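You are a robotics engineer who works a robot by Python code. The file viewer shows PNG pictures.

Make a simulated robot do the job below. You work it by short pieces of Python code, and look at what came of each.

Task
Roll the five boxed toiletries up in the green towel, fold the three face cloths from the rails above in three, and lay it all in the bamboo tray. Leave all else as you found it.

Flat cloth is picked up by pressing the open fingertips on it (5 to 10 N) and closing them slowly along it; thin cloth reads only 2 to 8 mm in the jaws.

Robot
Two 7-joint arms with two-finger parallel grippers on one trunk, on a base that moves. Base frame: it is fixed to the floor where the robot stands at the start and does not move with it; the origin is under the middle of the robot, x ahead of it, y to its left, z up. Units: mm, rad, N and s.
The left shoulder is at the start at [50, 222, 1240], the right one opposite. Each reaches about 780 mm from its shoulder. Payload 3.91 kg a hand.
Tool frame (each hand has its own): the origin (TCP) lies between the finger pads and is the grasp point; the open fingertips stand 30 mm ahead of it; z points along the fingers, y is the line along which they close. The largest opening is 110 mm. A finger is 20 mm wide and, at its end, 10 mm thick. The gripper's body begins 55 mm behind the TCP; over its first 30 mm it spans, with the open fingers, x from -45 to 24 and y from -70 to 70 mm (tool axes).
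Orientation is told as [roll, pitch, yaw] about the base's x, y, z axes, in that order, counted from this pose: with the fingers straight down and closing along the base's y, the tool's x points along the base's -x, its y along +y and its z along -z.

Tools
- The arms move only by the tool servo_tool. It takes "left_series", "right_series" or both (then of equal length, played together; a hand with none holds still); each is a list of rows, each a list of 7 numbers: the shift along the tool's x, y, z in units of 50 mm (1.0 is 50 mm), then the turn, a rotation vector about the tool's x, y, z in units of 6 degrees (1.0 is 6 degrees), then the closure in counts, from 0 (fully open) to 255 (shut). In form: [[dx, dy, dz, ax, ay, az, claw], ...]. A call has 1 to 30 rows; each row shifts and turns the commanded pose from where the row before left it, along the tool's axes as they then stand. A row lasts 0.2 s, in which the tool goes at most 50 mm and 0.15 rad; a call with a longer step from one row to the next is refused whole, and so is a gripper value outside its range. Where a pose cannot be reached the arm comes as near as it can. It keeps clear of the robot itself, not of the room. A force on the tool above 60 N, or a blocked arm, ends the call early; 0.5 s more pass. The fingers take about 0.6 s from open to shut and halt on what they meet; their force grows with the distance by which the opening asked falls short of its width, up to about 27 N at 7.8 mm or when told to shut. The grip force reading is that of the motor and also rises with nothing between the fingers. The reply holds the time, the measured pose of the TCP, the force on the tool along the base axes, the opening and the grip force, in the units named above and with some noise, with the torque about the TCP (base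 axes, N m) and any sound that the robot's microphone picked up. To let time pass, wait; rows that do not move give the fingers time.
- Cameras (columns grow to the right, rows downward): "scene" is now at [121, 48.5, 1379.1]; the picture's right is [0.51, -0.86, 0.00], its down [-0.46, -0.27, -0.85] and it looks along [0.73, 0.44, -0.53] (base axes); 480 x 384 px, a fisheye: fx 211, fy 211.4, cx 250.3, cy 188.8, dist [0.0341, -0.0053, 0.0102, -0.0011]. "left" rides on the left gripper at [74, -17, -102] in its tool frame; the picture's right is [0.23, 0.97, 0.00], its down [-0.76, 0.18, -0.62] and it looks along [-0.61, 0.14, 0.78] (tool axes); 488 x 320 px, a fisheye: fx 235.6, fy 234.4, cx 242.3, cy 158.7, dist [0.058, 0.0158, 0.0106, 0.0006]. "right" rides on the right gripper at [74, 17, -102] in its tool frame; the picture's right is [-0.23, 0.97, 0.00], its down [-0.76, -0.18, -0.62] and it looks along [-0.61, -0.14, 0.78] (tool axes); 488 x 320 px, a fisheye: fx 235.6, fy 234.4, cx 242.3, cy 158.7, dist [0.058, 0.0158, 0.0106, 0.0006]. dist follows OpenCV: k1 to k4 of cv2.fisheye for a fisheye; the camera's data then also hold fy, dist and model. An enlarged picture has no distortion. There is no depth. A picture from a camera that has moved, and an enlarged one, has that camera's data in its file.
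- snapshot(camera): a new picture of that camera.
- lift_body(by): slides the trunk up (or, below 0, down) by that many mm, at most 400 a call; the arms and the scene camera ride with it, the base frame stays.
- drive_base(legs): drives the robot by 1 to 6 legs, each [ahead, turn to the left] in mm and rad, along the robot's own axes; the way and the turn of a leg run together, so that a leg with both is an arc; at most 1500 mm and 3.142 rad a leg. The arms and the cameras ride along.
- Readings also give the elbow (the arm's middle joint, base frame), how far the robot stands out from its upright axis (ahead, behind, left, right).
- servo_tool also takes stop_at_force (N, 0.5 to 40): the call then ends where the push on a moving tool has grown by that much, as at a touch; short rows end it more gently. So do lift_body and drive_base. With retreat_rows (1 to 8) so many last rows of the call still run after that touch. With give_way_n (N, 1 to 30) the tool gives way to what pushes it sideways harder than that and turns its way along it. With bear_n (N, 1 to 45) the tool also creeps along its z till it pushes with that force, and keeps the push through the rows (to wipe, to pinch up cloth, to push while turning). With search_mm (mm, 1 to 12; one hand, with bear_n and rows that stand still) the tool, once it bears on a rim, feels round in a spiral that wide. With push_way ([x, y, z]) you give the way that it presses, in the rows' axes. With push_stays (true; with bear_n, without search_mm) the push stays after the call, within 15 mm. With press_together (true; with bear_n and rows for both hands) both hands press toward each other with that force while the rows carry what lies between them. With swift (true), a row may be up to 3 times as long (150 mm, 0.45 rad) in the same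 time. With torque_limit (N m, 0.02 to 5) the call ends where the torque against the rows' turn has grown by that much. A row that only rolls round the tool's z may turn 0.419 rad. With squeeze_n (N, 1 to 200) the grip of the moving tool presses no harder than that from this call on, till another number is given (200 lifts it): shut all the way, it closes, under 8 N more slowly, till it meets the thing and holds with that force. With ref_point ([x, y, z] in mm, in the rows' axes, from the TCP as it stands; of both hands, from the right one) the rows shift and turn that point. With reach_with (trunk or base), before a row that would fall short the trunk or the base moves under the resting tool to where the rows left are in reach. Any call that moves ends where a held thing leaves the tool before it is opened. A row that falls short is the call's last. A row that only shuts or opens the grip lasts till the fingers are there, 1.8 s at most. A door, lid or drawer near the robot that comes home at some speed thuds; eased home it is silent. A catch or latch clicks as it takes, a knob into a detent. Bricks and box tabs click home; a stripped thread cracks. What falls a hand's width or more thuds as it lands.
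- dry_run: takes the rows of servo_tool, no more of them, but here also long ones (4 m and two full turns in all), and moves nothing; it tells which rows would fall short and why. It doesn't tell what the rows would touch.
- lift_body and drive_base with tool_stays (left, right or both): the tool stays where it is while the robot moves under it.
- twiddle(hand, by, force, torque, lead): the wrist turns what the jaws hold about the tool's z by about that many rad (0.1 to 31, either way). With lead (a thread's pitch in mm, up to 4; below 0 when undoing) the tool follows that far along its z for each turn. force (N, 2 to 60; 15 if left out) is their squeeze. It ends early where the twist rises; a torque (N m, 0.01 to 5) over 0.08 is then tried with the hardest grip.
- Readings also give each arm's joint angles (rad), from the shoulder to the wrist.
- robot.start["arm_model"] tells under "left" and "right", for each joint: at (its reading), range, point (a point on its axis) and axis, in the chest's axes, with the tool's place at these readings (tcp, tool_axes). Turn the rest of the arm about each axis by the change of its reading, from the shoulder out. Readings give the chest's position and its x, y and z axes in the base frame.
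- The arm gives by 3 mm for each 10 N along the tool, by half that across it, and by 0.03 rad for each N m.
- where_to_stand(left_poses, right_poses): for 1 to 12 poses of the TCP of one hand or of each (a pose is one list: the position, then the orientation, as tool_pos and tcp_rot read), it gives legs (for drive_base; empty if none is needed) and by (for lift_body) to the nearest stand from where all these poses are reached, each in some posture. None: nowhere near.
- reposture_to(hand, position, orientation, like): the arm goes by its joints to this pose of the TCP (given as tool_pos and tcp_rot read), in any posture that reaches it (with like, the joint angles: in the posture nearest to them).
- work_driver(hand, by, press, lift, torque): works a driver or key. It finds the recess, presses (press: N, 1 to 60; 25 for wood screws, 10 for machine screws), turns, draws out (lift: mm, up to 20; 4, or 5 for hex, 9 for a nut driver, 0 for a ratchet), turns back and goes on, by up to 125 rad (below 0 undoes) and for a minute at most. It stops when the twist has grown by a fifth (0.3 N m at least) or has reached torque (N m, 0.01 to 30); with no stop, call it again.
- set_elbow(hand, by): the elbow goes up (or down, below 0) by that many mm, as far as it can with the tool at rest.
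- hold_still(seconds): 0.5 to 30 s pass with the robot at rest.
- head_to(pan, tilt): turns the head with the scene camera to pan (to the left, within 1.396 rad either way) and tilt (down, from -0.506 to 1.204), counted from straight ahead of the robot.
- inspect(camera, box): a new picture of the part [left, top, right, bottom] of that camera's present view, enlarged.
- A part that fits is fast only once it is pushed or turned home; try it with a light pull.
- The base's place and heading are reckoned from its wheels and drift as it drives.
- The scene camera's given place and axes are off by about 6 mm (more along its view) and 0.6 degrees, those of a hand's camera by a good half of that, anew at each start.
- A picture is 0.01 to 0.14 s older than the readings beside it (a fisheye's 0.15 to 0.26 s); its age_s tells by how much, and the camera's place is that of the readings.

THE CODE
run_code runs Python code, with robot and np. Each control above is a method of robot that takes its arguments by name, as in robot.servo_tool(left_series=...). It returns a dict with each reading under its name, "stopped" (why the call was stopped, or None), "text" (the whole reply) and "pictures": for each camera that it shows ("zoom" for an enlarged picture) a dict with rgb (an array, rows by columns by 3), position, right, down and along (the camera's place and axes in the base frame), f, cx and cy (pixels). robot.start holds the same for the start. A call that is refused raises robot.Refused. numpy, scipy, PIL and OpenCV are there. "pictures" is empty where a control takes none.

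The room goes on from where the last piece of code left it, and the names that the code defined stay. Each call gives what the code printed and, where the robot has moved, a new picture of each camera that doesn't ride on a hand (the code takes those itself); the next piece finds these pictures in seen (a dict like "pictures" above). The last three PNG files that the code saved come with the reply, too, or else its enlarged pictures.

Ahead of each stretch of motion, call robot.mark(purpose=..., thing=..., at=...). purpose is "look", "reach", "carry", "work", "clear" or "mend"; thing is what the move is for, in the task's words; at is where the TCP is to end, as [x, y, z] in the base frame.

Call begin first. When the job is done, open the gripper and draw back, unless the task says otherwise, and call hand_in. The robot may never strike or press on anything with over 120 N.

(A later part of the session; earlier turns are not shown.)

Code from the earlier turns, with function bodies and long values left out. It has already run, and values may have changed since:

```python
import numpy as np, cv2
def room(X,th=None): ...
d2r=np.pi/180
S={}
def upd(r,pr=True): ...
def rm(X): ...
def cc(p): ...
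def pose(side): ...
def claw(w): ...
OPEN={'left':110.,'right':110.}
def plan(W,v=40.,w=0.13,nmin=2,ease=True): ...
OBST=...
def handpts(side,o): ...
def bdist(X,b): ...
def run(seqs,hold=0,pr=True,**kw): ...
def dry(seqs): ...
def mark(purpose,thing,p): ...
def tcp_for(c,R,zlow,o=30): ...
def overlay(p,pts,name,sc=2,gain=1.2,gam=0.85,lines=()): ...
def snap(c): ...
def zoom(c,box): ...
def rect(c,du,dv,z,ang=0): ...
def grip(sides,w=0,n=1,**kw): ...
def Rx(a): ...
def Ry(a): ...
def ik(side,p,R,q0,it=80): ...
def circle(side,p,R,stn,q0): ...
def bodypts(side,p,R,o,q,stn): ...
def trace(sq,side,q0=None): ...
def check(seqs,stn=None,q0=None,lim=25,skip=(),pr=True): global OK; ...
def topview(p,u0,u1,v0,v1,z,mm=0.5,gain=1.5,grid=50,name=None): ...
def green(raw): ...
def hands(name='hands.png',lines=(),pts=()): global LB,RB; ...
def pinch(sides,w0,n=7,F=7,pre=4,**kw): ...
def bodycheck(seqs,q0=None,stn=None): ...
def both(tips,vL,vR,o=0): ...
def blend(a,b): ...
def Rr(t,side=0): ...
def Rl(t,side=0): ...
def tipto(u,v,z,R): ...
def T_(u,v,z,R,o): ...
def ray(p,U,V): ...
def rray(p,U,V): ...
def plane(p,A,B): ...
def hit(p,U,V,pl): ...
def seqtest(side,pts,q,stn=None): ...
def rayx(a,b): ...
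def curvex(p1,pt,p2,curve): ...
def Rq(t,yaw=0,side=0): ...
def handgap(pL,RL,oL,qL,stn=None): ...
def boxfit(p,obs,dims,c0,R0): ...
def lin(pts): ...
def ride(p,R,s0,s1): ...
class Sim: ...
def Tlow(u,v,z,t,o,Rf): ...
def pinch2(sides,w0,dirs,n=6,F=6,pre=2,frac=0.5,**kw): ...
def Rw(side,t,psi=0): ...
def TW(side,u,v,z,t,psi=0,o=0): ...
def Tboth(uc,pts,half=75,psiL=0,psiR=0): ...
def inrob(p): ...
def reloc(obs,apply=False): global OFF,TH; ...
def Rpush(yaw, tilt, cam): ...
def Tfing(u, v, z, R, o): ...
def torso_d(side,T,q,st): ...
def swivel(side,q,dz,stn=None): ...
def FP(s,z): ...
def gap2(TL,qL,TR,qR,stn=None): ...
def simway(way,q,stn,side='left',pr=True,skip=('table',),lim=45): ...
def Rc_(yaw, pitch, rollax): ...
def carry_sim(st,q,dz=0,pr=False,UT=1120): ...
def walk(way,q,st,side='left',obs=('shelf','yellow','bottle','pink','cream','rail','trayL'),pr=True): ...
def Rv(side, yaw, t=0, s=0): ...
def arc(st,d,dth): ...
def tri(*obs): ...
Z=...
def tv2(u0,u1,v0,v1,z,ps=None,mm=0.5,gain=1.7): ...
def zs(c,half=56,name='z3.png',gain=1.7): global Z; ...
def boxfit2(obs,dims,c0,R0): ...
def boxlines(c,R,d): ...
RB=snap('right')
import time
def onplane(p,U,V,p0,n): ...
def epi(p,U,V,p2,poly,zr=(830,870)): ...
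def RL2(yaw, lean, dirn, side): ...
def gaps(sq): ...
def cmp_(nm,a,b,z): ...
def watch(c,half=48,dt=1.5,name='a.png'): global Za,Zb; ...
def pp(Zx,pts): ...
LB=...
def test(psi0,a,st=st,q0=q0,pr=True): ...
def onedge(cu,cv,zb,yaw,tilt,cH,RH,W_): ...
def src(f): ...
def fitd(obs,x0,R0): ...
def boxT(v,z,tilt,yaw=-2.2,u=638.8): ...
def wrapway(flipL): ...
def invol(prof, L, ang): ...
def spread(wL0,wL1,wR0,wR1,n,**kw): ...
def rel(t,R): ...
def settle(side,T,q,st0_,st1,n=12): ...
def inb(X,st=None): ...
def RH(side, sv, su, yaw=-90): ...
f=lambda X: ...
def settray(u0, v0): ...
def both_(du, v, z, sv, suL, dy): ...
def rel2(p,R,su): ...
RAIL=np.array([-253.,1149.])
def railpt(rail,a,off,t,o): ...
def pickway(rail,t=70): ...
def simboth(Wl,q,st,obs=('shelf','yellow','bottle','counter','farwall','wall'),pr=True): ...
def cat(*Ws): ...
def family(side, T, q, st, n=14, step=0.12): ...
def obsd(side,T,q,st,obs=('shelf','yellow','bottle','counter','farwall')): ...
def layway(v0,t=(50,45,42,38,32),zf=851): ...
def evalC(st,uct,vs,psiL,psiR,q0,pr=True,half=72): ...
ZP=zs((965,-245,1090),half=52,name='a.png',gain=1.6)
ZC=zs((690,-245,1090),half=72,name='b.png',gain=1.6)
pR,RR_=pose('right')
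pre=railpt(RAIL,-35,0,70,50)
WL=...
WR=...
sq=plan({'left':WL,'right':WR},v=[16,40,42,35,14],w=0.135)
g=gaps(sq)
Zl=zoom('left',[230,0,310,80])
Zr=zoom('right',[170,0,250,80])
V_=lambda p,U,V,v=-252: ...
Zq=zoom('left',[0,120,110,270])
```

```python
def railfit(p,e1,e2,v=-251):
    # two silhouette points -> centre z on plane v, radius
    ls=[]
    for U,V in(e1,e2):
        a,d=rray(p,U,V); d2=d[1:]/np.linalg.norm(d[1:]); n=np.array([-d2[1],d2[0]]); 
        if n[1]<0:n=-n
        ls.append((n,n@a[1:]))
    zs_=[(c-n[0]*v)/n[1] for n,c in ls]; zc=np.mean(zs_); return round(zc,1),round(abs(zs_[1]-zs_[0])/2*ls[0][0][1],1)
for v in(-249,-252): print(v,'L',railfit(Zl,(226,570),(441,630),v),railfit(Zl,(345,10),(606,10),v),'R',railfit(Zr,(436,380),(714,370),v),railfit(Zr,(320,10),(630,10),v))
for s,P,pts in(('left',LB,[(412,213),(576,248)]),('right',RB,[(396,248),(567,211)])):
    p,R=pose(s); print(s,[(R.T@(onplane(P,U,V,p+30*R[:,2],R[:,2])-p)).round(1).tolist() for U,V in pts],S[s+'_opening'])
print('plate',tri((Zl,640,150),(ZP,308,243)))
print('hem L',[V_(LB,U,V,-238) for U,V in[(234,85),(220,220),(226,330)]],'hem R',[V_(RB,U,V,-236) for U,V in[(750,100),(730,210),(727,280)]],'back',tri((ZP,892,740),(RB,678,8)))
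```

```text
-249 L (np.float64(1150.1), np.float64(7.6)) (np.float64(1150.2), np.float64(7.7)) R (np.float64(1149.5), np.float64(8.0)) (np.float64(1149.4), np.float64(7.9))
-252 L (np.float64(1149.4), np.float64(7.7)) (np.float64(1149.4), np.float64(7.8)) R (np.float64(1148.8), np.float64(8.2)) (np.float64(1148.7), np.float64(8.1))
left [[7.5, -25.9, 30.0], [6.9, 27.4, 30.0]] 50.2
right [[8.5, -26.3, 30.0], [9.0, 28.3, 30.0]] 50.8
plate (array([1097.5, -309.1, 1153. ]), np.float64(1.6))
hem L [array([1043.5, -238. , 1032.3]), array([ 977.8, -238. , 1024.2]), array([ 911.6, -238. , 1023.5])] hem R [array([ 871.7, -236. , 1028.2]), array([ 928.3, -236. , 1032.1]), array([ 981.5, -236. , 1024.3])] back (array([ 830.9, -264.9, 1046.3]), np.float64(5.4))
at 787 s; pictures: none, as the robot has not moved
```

```python
def RT(side,u,rail,a,up,o,t,psi):
    # tip a mm past the rail's axis; upper pad 'up' mm above that axis
    v,z,_,_=railpt(np.array(rail),a,up-o/2,t,o); return TW(side,u,v,z,t,psi,o)
CFG={'left':dict(u=1009,rail=(-250,1149.0),psi=6),'right':dict(u=874,rail=(-250,1150.2),psi=10)}
def RTs(lst,t=70): return {s:[RT(s,c['u'],c['rail'],a,up,o,t,c['psi']) for a,up,o in lst] for s,c in CFG.items()}
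sq=plan(RTs([(-12,20,40),(2,16,36),(4,10,36)]),v=[12,8,4]); r_=check(sq,lim=20,skip=('pink','rail'))
F0={s:room(S[s+'_wrist_force']) for s in CFG}
if OK:
    run(sq,hold=2,pr=False); print({s:(room(S[s+'_wrist_force'])-F0[s]).round(1) for s in CFG},{s:(pose(s)[0]-sq[s][-1][0]).round(1) for s in CFG},S['left_opening'],S['right_opening'])
    time.sleep(0.3); hands()
```

```text
left rows 7 ikerr 0.0001 margin 0.74 J 2 q [0.95, 0.34, -0.29, 1.58, 0.55, -1.17, -1.53] elbow [ 973.  163. 1016.]
     {}
right rows 7 ikerr 0.0001 margin 0.24 J 2 q [1.9, -0.13, -1.84, 1.22, 0.75, -1.45, 0.19] elbow [ 550.  -63. 1254.]
     {}
{'left': array([-1. , -1.7,  2.2]), 'right': array([ 0.7, -1.9,  4.9])} {'left': array([-0.6,  0.6,  0.9]), 'right': array([-0.8, -0.2,  1.6])} 36.5 36.2
at 789 s; pictures: scene, hands.png
```

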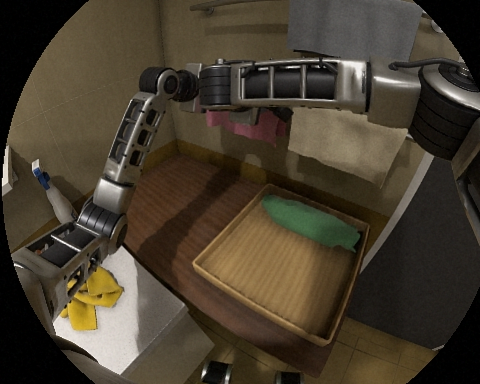

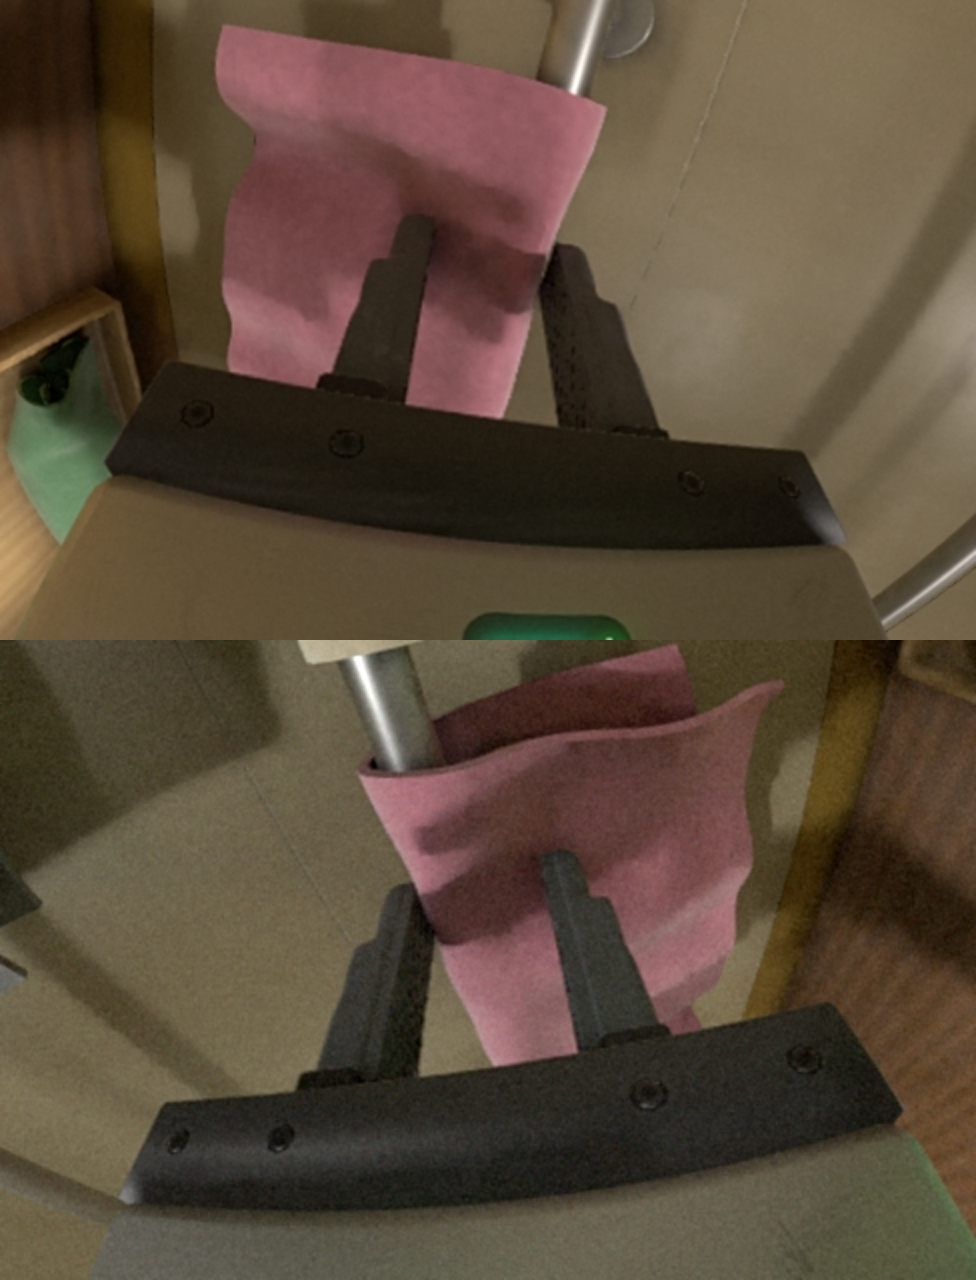

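```python
def slide(da,dn=0,t=70,n=4,o=None,hold=1,pr=False):
    zv=np.array([0,-np.sin(t*d2r),-np.cos(t*d2r)]); nv=np.array([0,-np.cos(t*d2r),np.sin(t*d2r)])
    sq={s:[(pose(s)[0]+(zv*da+nv*dn)*k,pose(s)[1],OPEN[s] if o is None else o) for k in np.linspace(0,1,n+1)[1:]] for s in('left','right')}
    check(sq,lim=10,skip=('pink','cream','grey','rail','rail2'),pr=False)
    if OK: return run(sq,hold=hold,pr=pr)
    print('not OK')
print('hem before L',V_(LB,223,24,-243),'R',V_(RB,784,42,-229))
mark('work','pink face cloth',RT('left',1009,(-250,1149),49,10,36,70,6)[0])
slide(24,-0.5,n=5); print({s:(room(S[s+'_wrist_force'])-F0[s]).round(1) for s in CFG})
time.sleep(0.3); zs((945,-245,1090),half=60,name='z3.png',gain=1.6); hands()
```

```text
hem before L [1063.5 -243.  1031.1] R [ 824.4 -229.  1045.7]
{'left': array([0.6, 1. , 3.2]), 'right': array([ 0.3, -1.2,  4.3])}
at 792 s; pictures: scene, z3.png, hands.png
```

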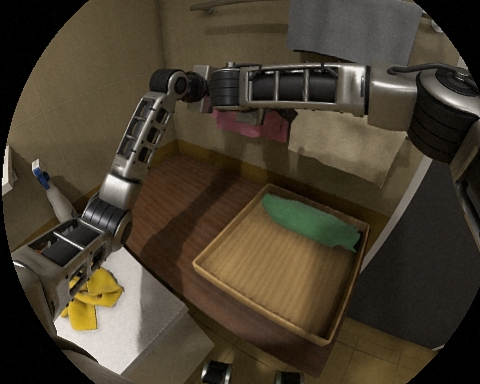

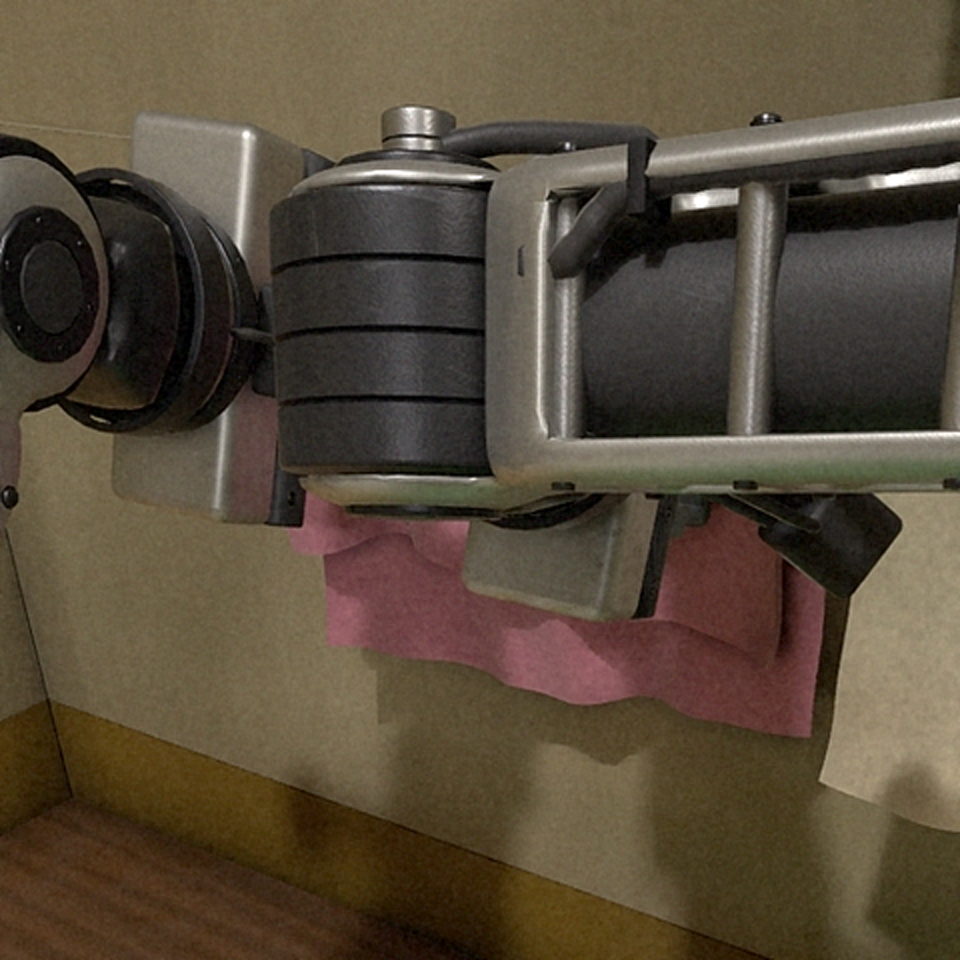

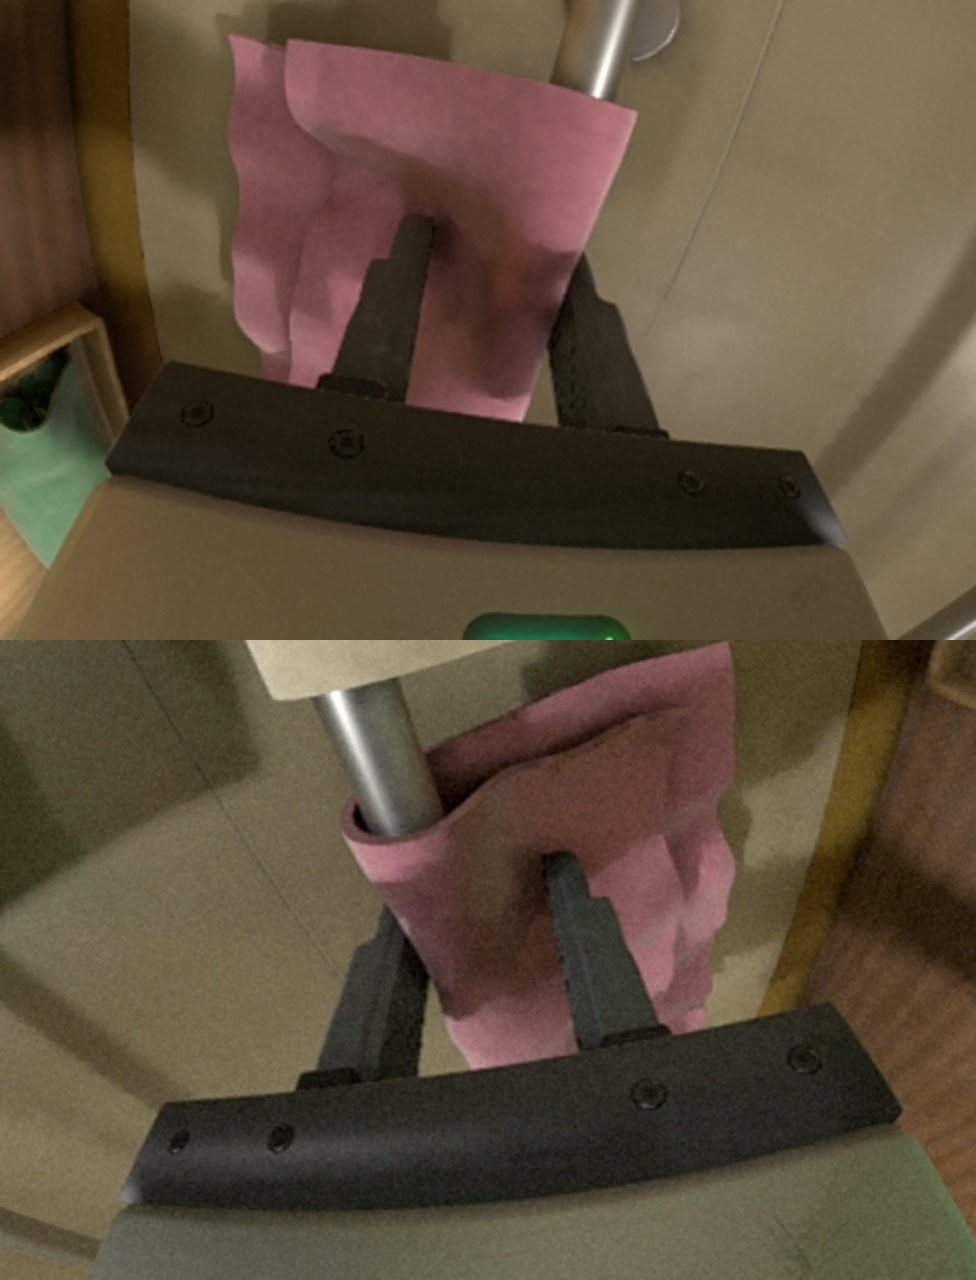

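```python
print('back L',tri((LB,229,34),(Z,329,644)),'back R',tri((RB,728,2),(Z,810,738)))
print('front L',tri((LB,289,39),(Z,289,532)),'front R',tri((RB,686,70),(Z,774,667)))
print(pose('left')[0],pose('right')[0])
```

```text
back L (array([1060.7, -274.2, 1013.2]), np.float64(2.5)) back R (array([ 821.2, -281.6, 1028.7]), np.float64(1.2))
front L (array([1061.3, -252.8, 1067.3]), np.float64(2.3)) front R (array([ 834.3, -268.6, 1059.5]), np.float64(0.8))
[1005.51 -244.25 1143.  ] [ 867.55 -245.12 1145.1 ]
at 792 s; pictures: none, as the robot has not moved
```

```python
def slide2(d,dn=0,t=70,n=4,hold=1):
    zv=np.array([0,-np.sin(t*d2r),-np.cos(t*d2r)]); nv=np.array([0,-np.cos(t*d2r),np.sin(t*d2r)])
    sq={s:[(pose(s)[0]+(zv*d[s]+nv*dn)*k,pose(s)[1],OPEN[s]) for k in np.linspace(0,1,n+1)[1:]] for s in('left','right')}
    check(sq,lim=10,skip=('pink','cream','grey','rail','rail2'),pr=False)
    if OK: return run(sq,hold=hold,pr=False)
    print('not OK')
slide2({'left':10,'right':17},n=4,hold=0)
def atrail(s,t=70):
    p,R=pose(s); tp_=(p+30*R[:,2])[1:]-np.array(CFG[s]['rail']); return round(float(tp_@[-np.sin(t*d2r),-np.cos(t*d2r)]),1),round(float(tp_@[-np.cos(t*d2r),np.sin(t*d2r)]+S[s+'_opening']/2),1)
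print([atrail(s) for s in CFG])
W={s:[RT(s,c['u'],c['rail'],a,up,36,70,c['psi']) for a,up in[(atrail(s)[0],18),(atrail(s)[0]-6,19),(6,18.5)]] for s,c in CFG.items()}
sq=plan(W,v=[8,10,12]); check(sq,lim=10,skip=('pink','rail'),pr=False)
if OK:
    run(sq,hold=1,pr=False); print([atrail(s) for s in CFG])
    time.sleep(0.3); zs((945,-245,1090),half=60,name='z3.png',gain=1.6); hands()
```

```text
[(37.1, 10.9), (43.9, 12.2)]
[(7.0, 17.3), (7.4, 16.3)]
at 796 s; pictures: scene, z3.png, hands.png
```

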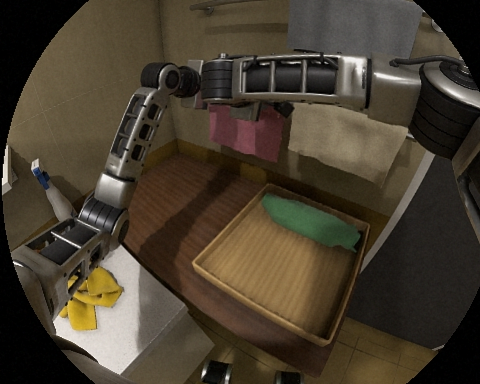

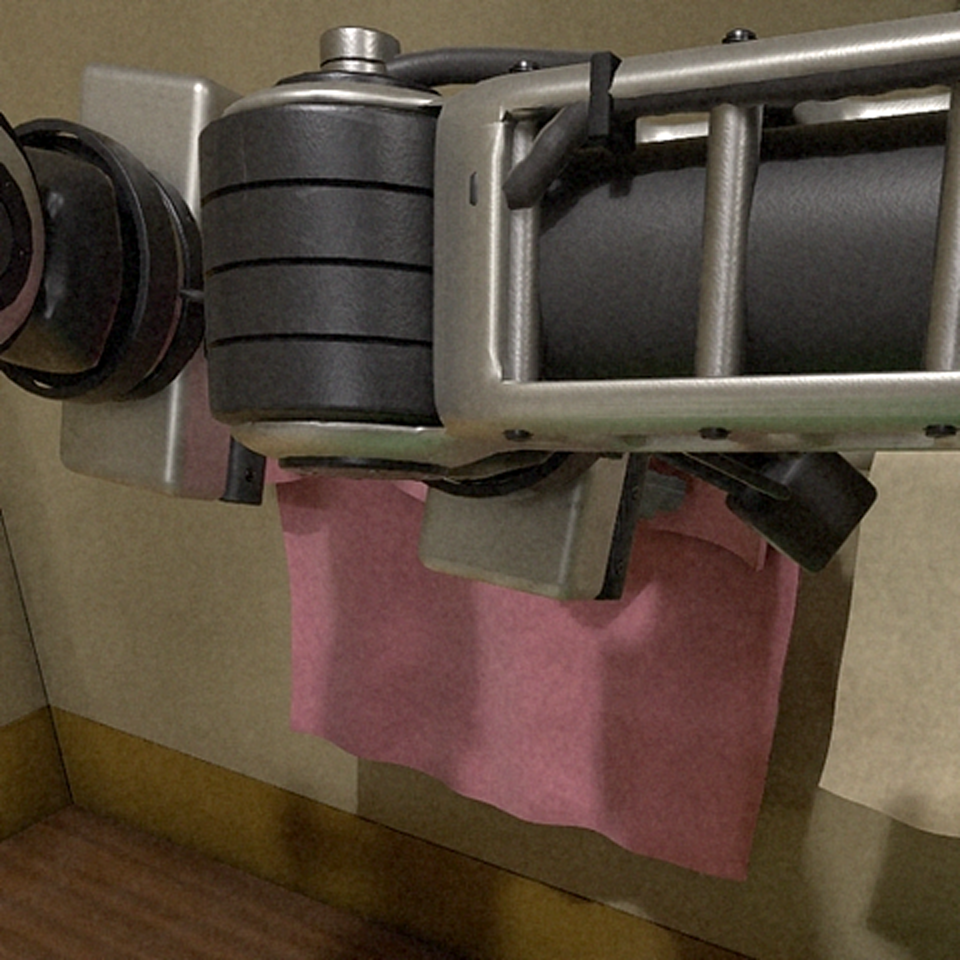

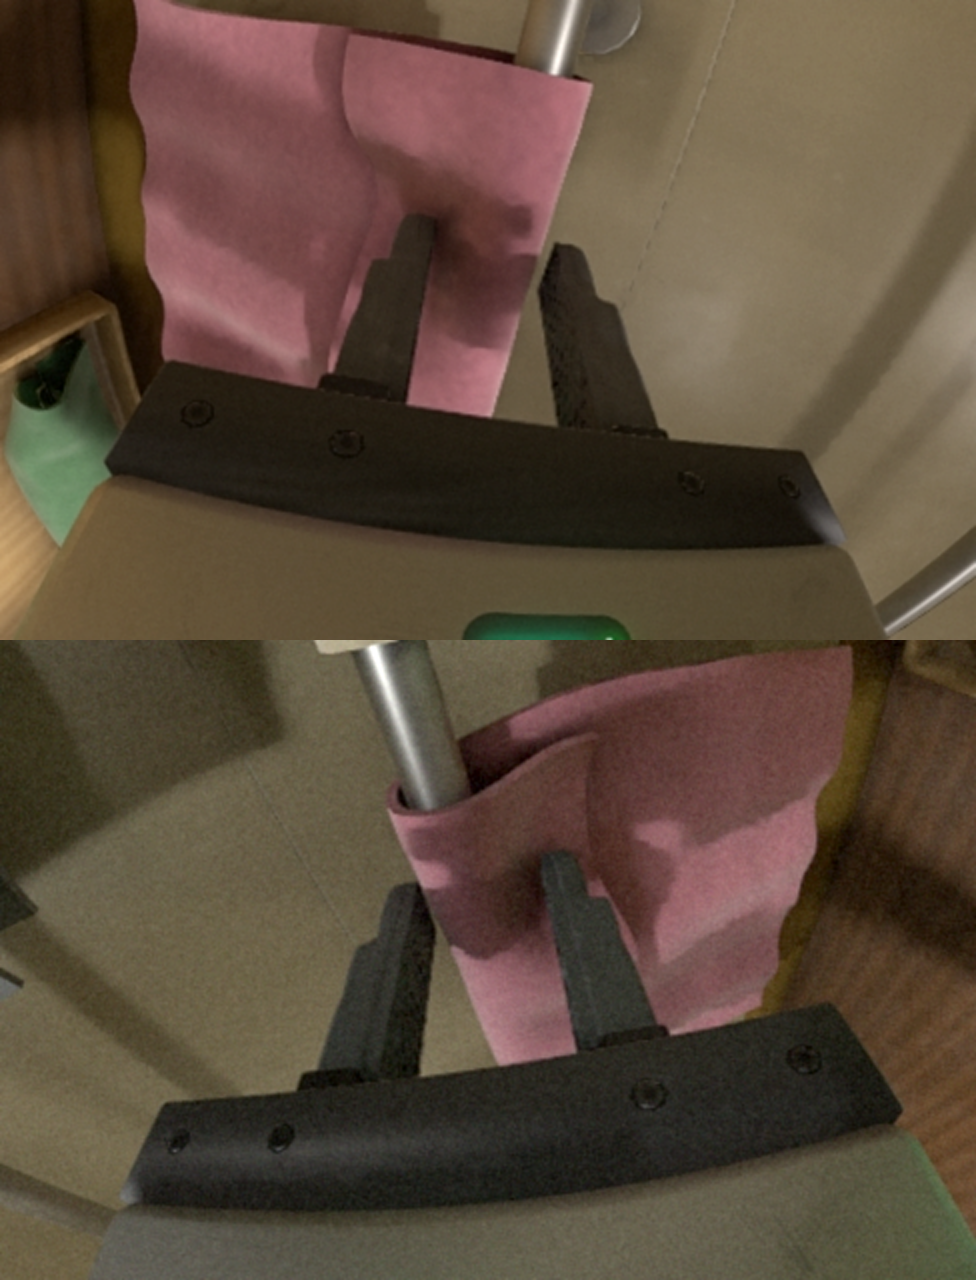

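```python
def pinkmask(p):
    im=p['rgb'].astype(int); return (im[...,0]>im[...,1]*1.3)&(im[...,2]>im[...,1]*0.95)&(im[...,0]>50)
a0=pinkmask(LB); b_=snap('left'); a1=pinkmask(b_); dch=int((a0^a1).sum()); print('changed px',dch,a0.sum(),a1.sum())
if dch>900:
    grip(['left','right'],0,n=1,squeeze_n=8); print('closed',S['left_opening'],S['right_opening'])
Zp=Z; LBp=LB; RBp=RB
print('back L',tri((LB,136,0),(Z,291,730)),'back R',tri((RB,852,6),(Z,746,880)))
print('front L',V_(LB,349,33,-246),'front R',tri((RB,596,93),(Z,762,570)))
hands()
```

```text
changed px 1311 28916 28295
closed 20.0 20.2
back L (array([1073. , -253.3,  975.6]), np.float64(0.3)) back R (array([ 831.5, -256.7,  975.1]), np.float64(0.4))
front L [1067.  -246.  1092.3] front R (array([ 834.4, -250.3, 1103.6]), np.float64(1.1))
at 799 s; pictures: scene, hands.png
```

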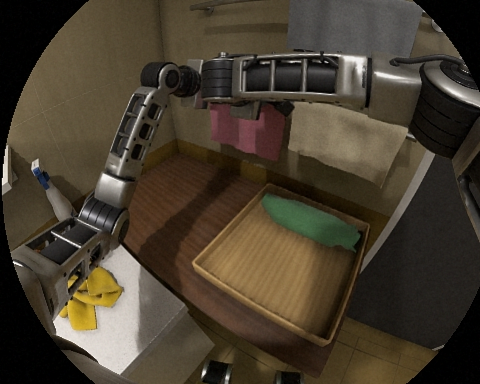

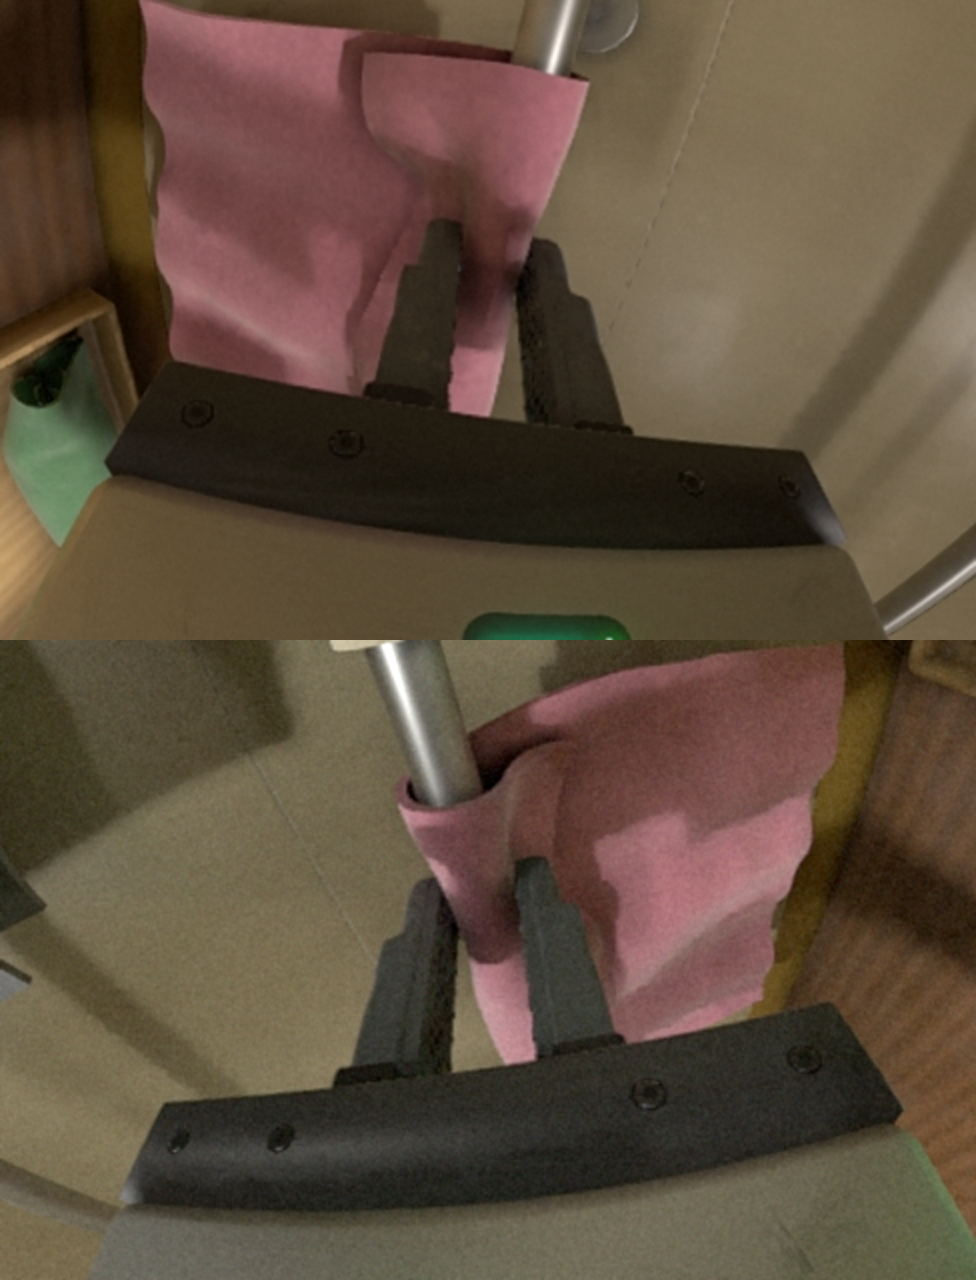

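```python
print([atrail(s) for s in CFG],{s:room(S[s+'_wrist_force']) for s in CFG})
def railrows(steps,t=70):
    # steps: (da,dn,opening) relative, same for both hands (or dict da)
    zv=np.array([0,-np.sin(t*d2r),-np.cos(t*d2r)]); nv=np.array([0,-np.cos(t*d2r),np.sin(t*d2r)]); sq={}
    for s in('left','right'):
        p,R=pose(s); L=[]
        for da,dn,o in steps:
            p=p+zv*(da[s] if isinstance(da,dict) else da)+nv*dn; L.append((p,R,o))
        sq[s]=L
    return sq
d=13/3
steps=[(0,2.0,20),(0,2.4,27),(0,0,27),(d,0,27),(d,0,27),(d,0,27),(0,0,27),(0,-4.4,19),(0,-2.0,19),(0,-2.4,27),(0,0,27),(-d,0,27),(-d,0,27),(-d,0,27),(0,0,27),(0,4.4,18),(0,0,0)]
sq=railrows(steps); check(sq,lim=10,skip=('pink','rail'),pr=False)
if OK:
    mark('mend','pink face cloth',pose('left')[0]); run(sq,pr=False); print([atrail(s) for s in CFG],S['left_opening'],S['right_opening'])
    time.sleep(0.3); zs((945,-245,1090),half=60,name='z3.png',gain=1.6); hands()
```

```text
[(6.9, 10.5), (7.1, 11.5)] {'left': array([ 2.46, -0.16,  0.7 ]), 'right': array([ 1.8 , -0.92,  0.5 ])}
[(6.3, 10.7), (7.5, 11.6)] 20.5 20.8
at 805 s; pictures: scene, z3.png, hands.png
```

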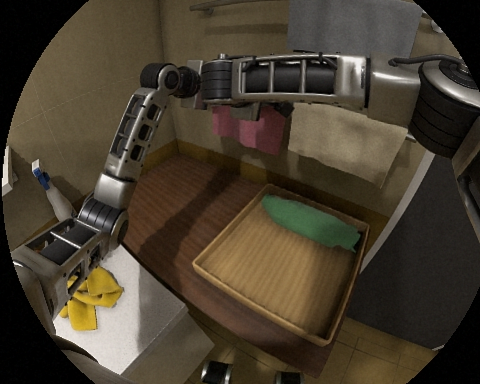

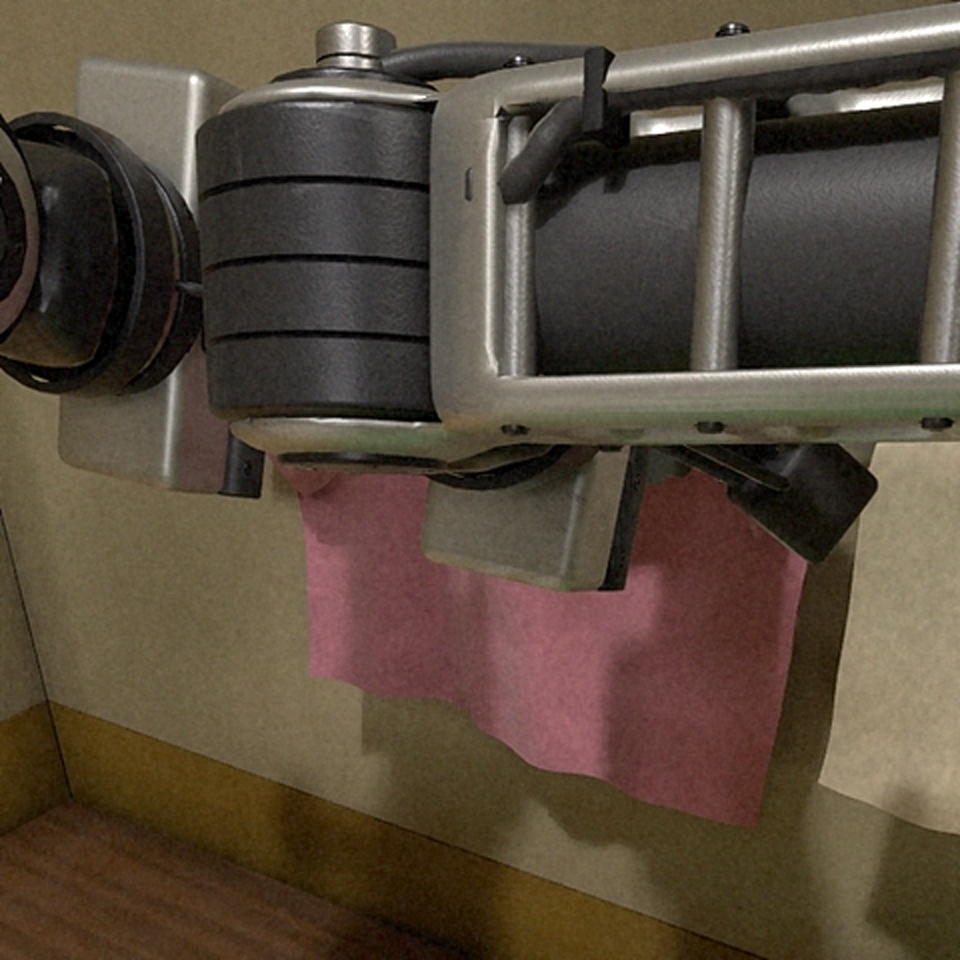

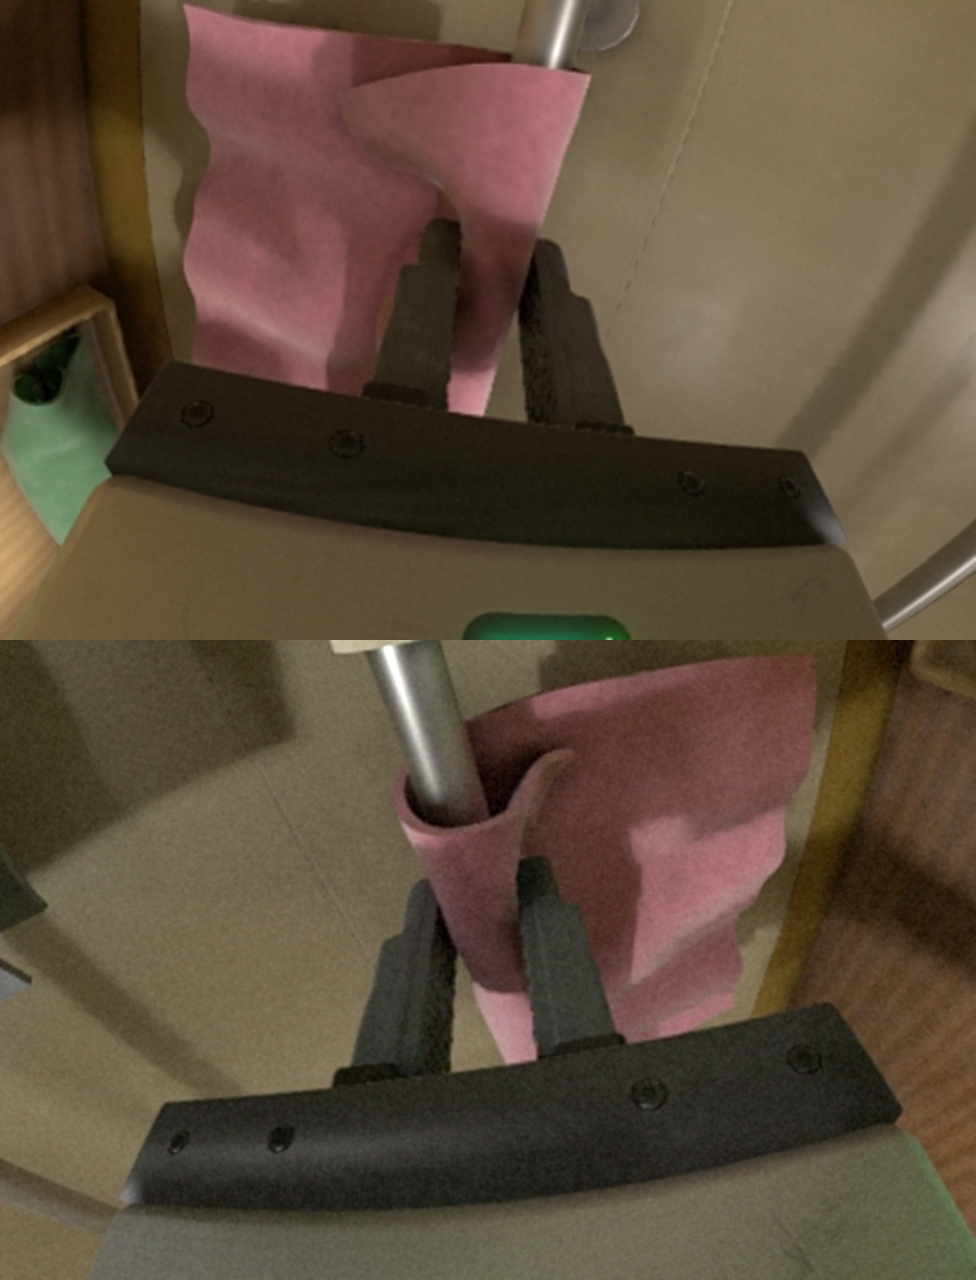

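```python
print('back L',tri((LB,184,4),(Z,309,675)),'back R',tri((RB,816,14),(Z,755,828)))
print('front L',tri((LB,339,95),(Z,305,497)))
Zr=zoom('right',[170,30,320,190]); overlay(Zr,[],'b.png',gain=1.6); Zl=zoom('left',[150,20,310,200]); overlay(Zl,[],'a.png',gain=1.6);
```

```text
back L (array([1069.6, -264.6,  997. ]), np.float64(1.2)) back R (array([ 832.6, -264.2,  993.9]), np.float64(0.9))
front L (array([1046. , -251.6, 1088.3]), np.float64(0.4))
at 805 s; pictures: b.png, a.png
```

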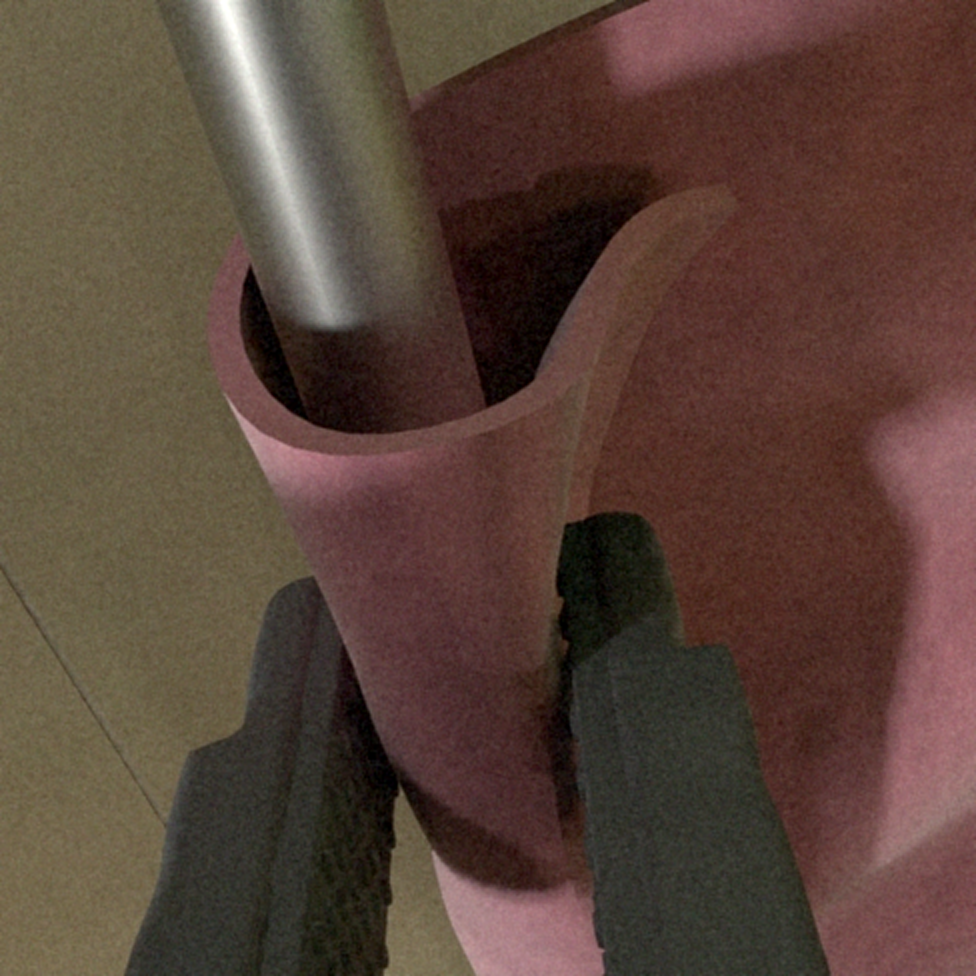

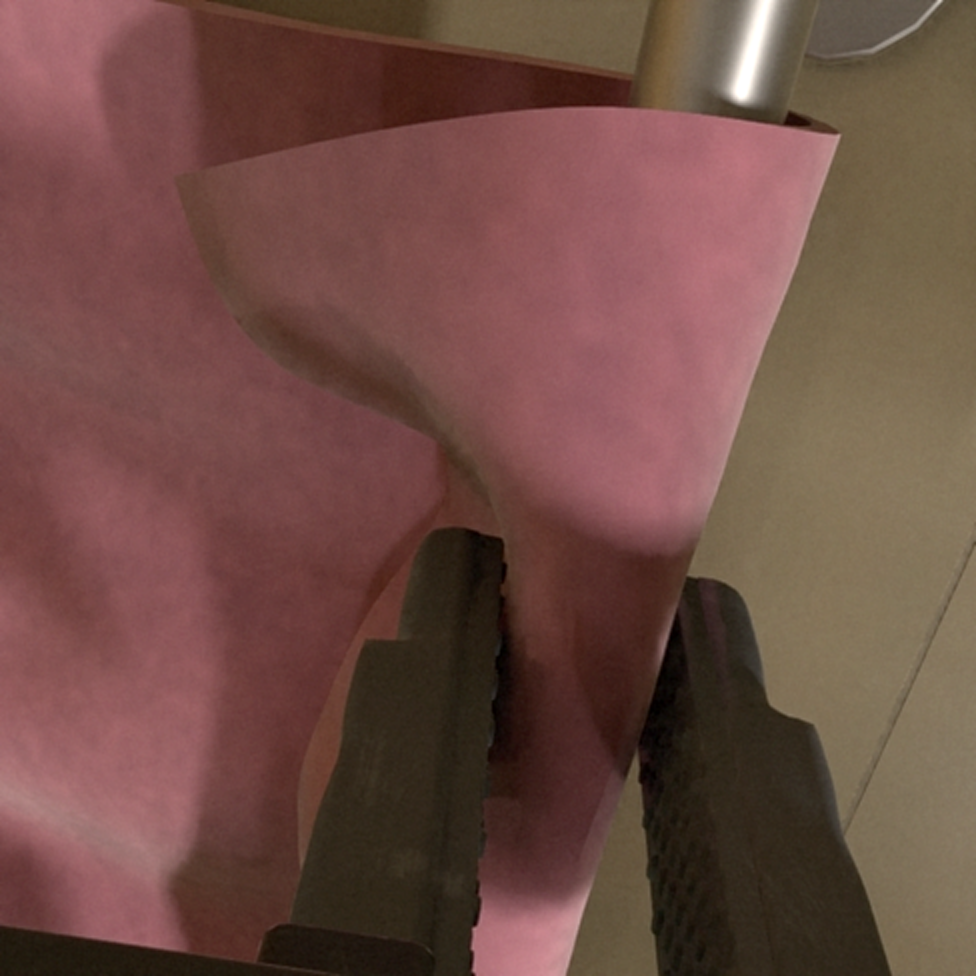

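```python
d=7.5/2
steps=[(0,2.0,20),(0,2.4,27),(0,0,27),(d,0,27),(d,0,27),(0,0,27),(0,-4.4,19),(0,-2.0,19),(0,-2.4,27),(0,0,27),(-d,0,27),(-d,0,27),(0,0,27),(0,4.4,18),(0,0,0)]
sq=railrows(steps); check(sq,lim=10,skip=('pink','rail'),pr=False)
if OK:
    run(sq,pr=False); print([atrail(s) for s in CFG],S['left_opening'],S['right_opening'])
    time.sleep(0.3); zs((945,-245,1090),half=60,name='z3.png',gain=1.6); hands()
```

```text
[(6.3, 10.5), (7.3, 11.5)] 20.2 20.2
at 809 s; pictures: scene, z3.png, hands.png
```

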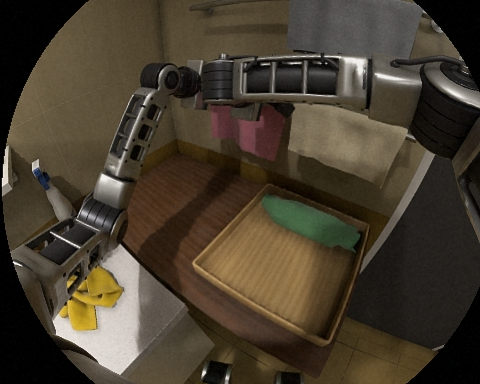

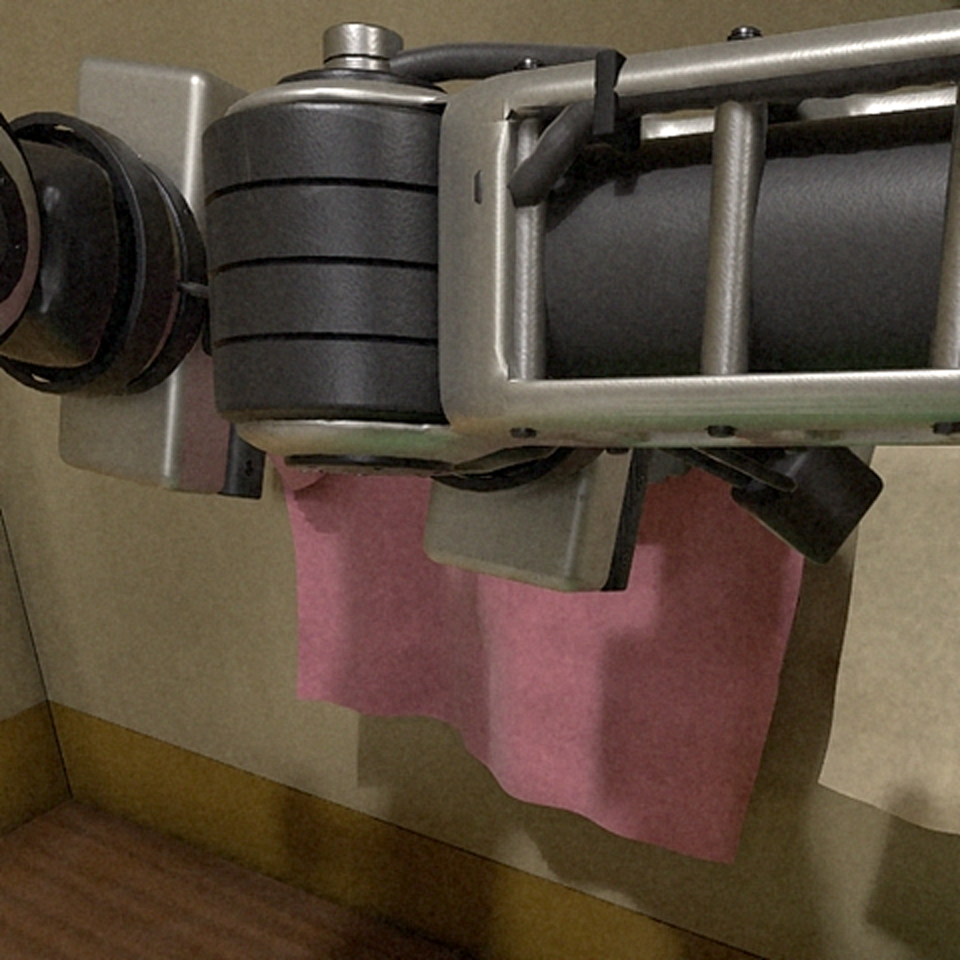

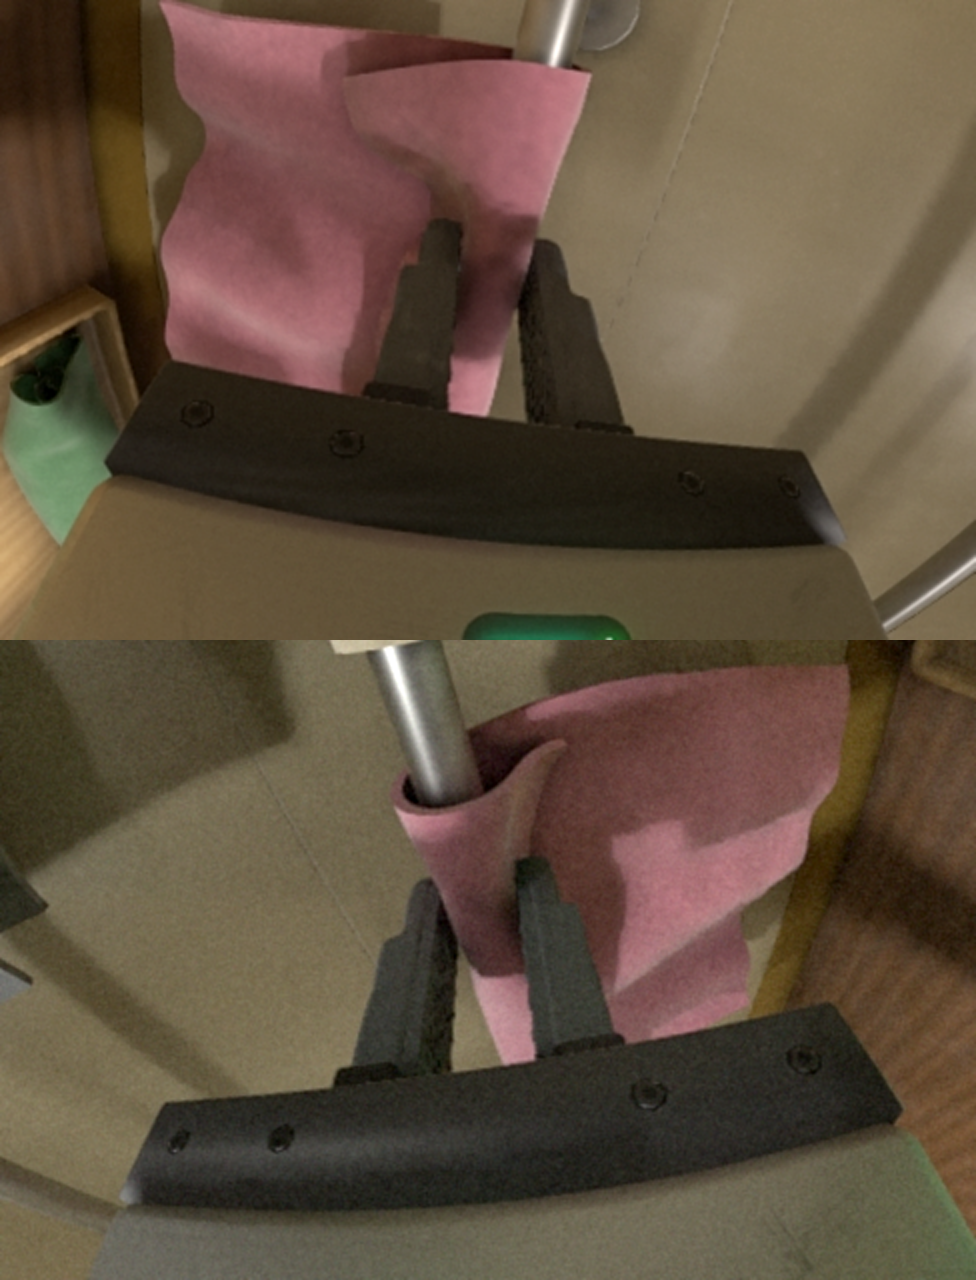

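```python
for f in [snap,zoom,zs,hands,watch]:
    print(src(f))
hands()
zs((950,-250,1070),190,'z.png')
```

```text
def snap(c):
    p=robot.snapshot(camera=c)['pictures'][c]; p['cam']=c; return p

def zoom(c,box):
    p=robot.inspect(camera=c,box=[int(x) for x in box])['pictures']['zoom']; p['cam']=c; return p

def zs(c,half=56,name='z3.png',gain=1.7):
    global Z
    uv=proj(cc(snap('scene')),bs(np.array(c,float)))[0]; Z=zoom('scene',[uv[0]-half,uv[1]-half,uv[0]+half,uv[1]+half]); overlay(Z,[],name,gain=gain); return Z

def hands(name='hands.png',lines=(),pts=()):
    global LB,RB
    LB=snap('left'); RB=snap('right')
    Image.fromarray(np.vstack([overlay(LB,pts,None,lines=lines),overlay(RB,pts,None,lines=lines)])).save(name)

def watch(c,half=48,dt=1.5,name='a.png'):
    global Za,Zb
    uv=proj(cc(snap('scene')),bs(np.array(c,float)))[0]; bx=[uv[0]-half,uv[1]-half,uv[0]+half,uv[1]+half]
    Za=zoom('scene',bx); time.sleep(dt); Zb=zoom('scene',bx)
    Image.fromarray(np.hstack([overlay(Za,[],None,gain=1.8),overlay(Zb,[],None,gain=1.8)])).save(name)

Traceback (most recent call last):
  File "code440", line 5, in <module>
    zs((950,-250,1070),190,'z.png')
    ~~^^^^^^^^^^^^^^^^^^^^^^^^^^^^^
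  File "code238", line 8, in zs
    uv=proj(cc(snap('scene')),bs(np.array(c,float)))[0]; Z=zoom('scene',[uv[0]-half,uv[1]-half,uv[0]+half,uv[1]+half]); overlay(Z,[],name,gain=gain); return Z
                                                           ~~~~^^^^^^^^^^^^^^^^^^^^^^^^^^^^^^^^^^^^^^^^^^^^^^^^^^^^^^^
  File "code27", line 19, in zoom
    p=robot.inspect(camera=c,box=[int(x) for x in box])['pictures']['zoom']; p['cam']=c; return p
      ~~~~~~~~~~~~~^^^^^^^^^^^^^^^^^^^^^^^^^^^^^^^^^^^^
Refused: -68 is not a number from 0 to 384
at 809 s; pictures: hands.png
```

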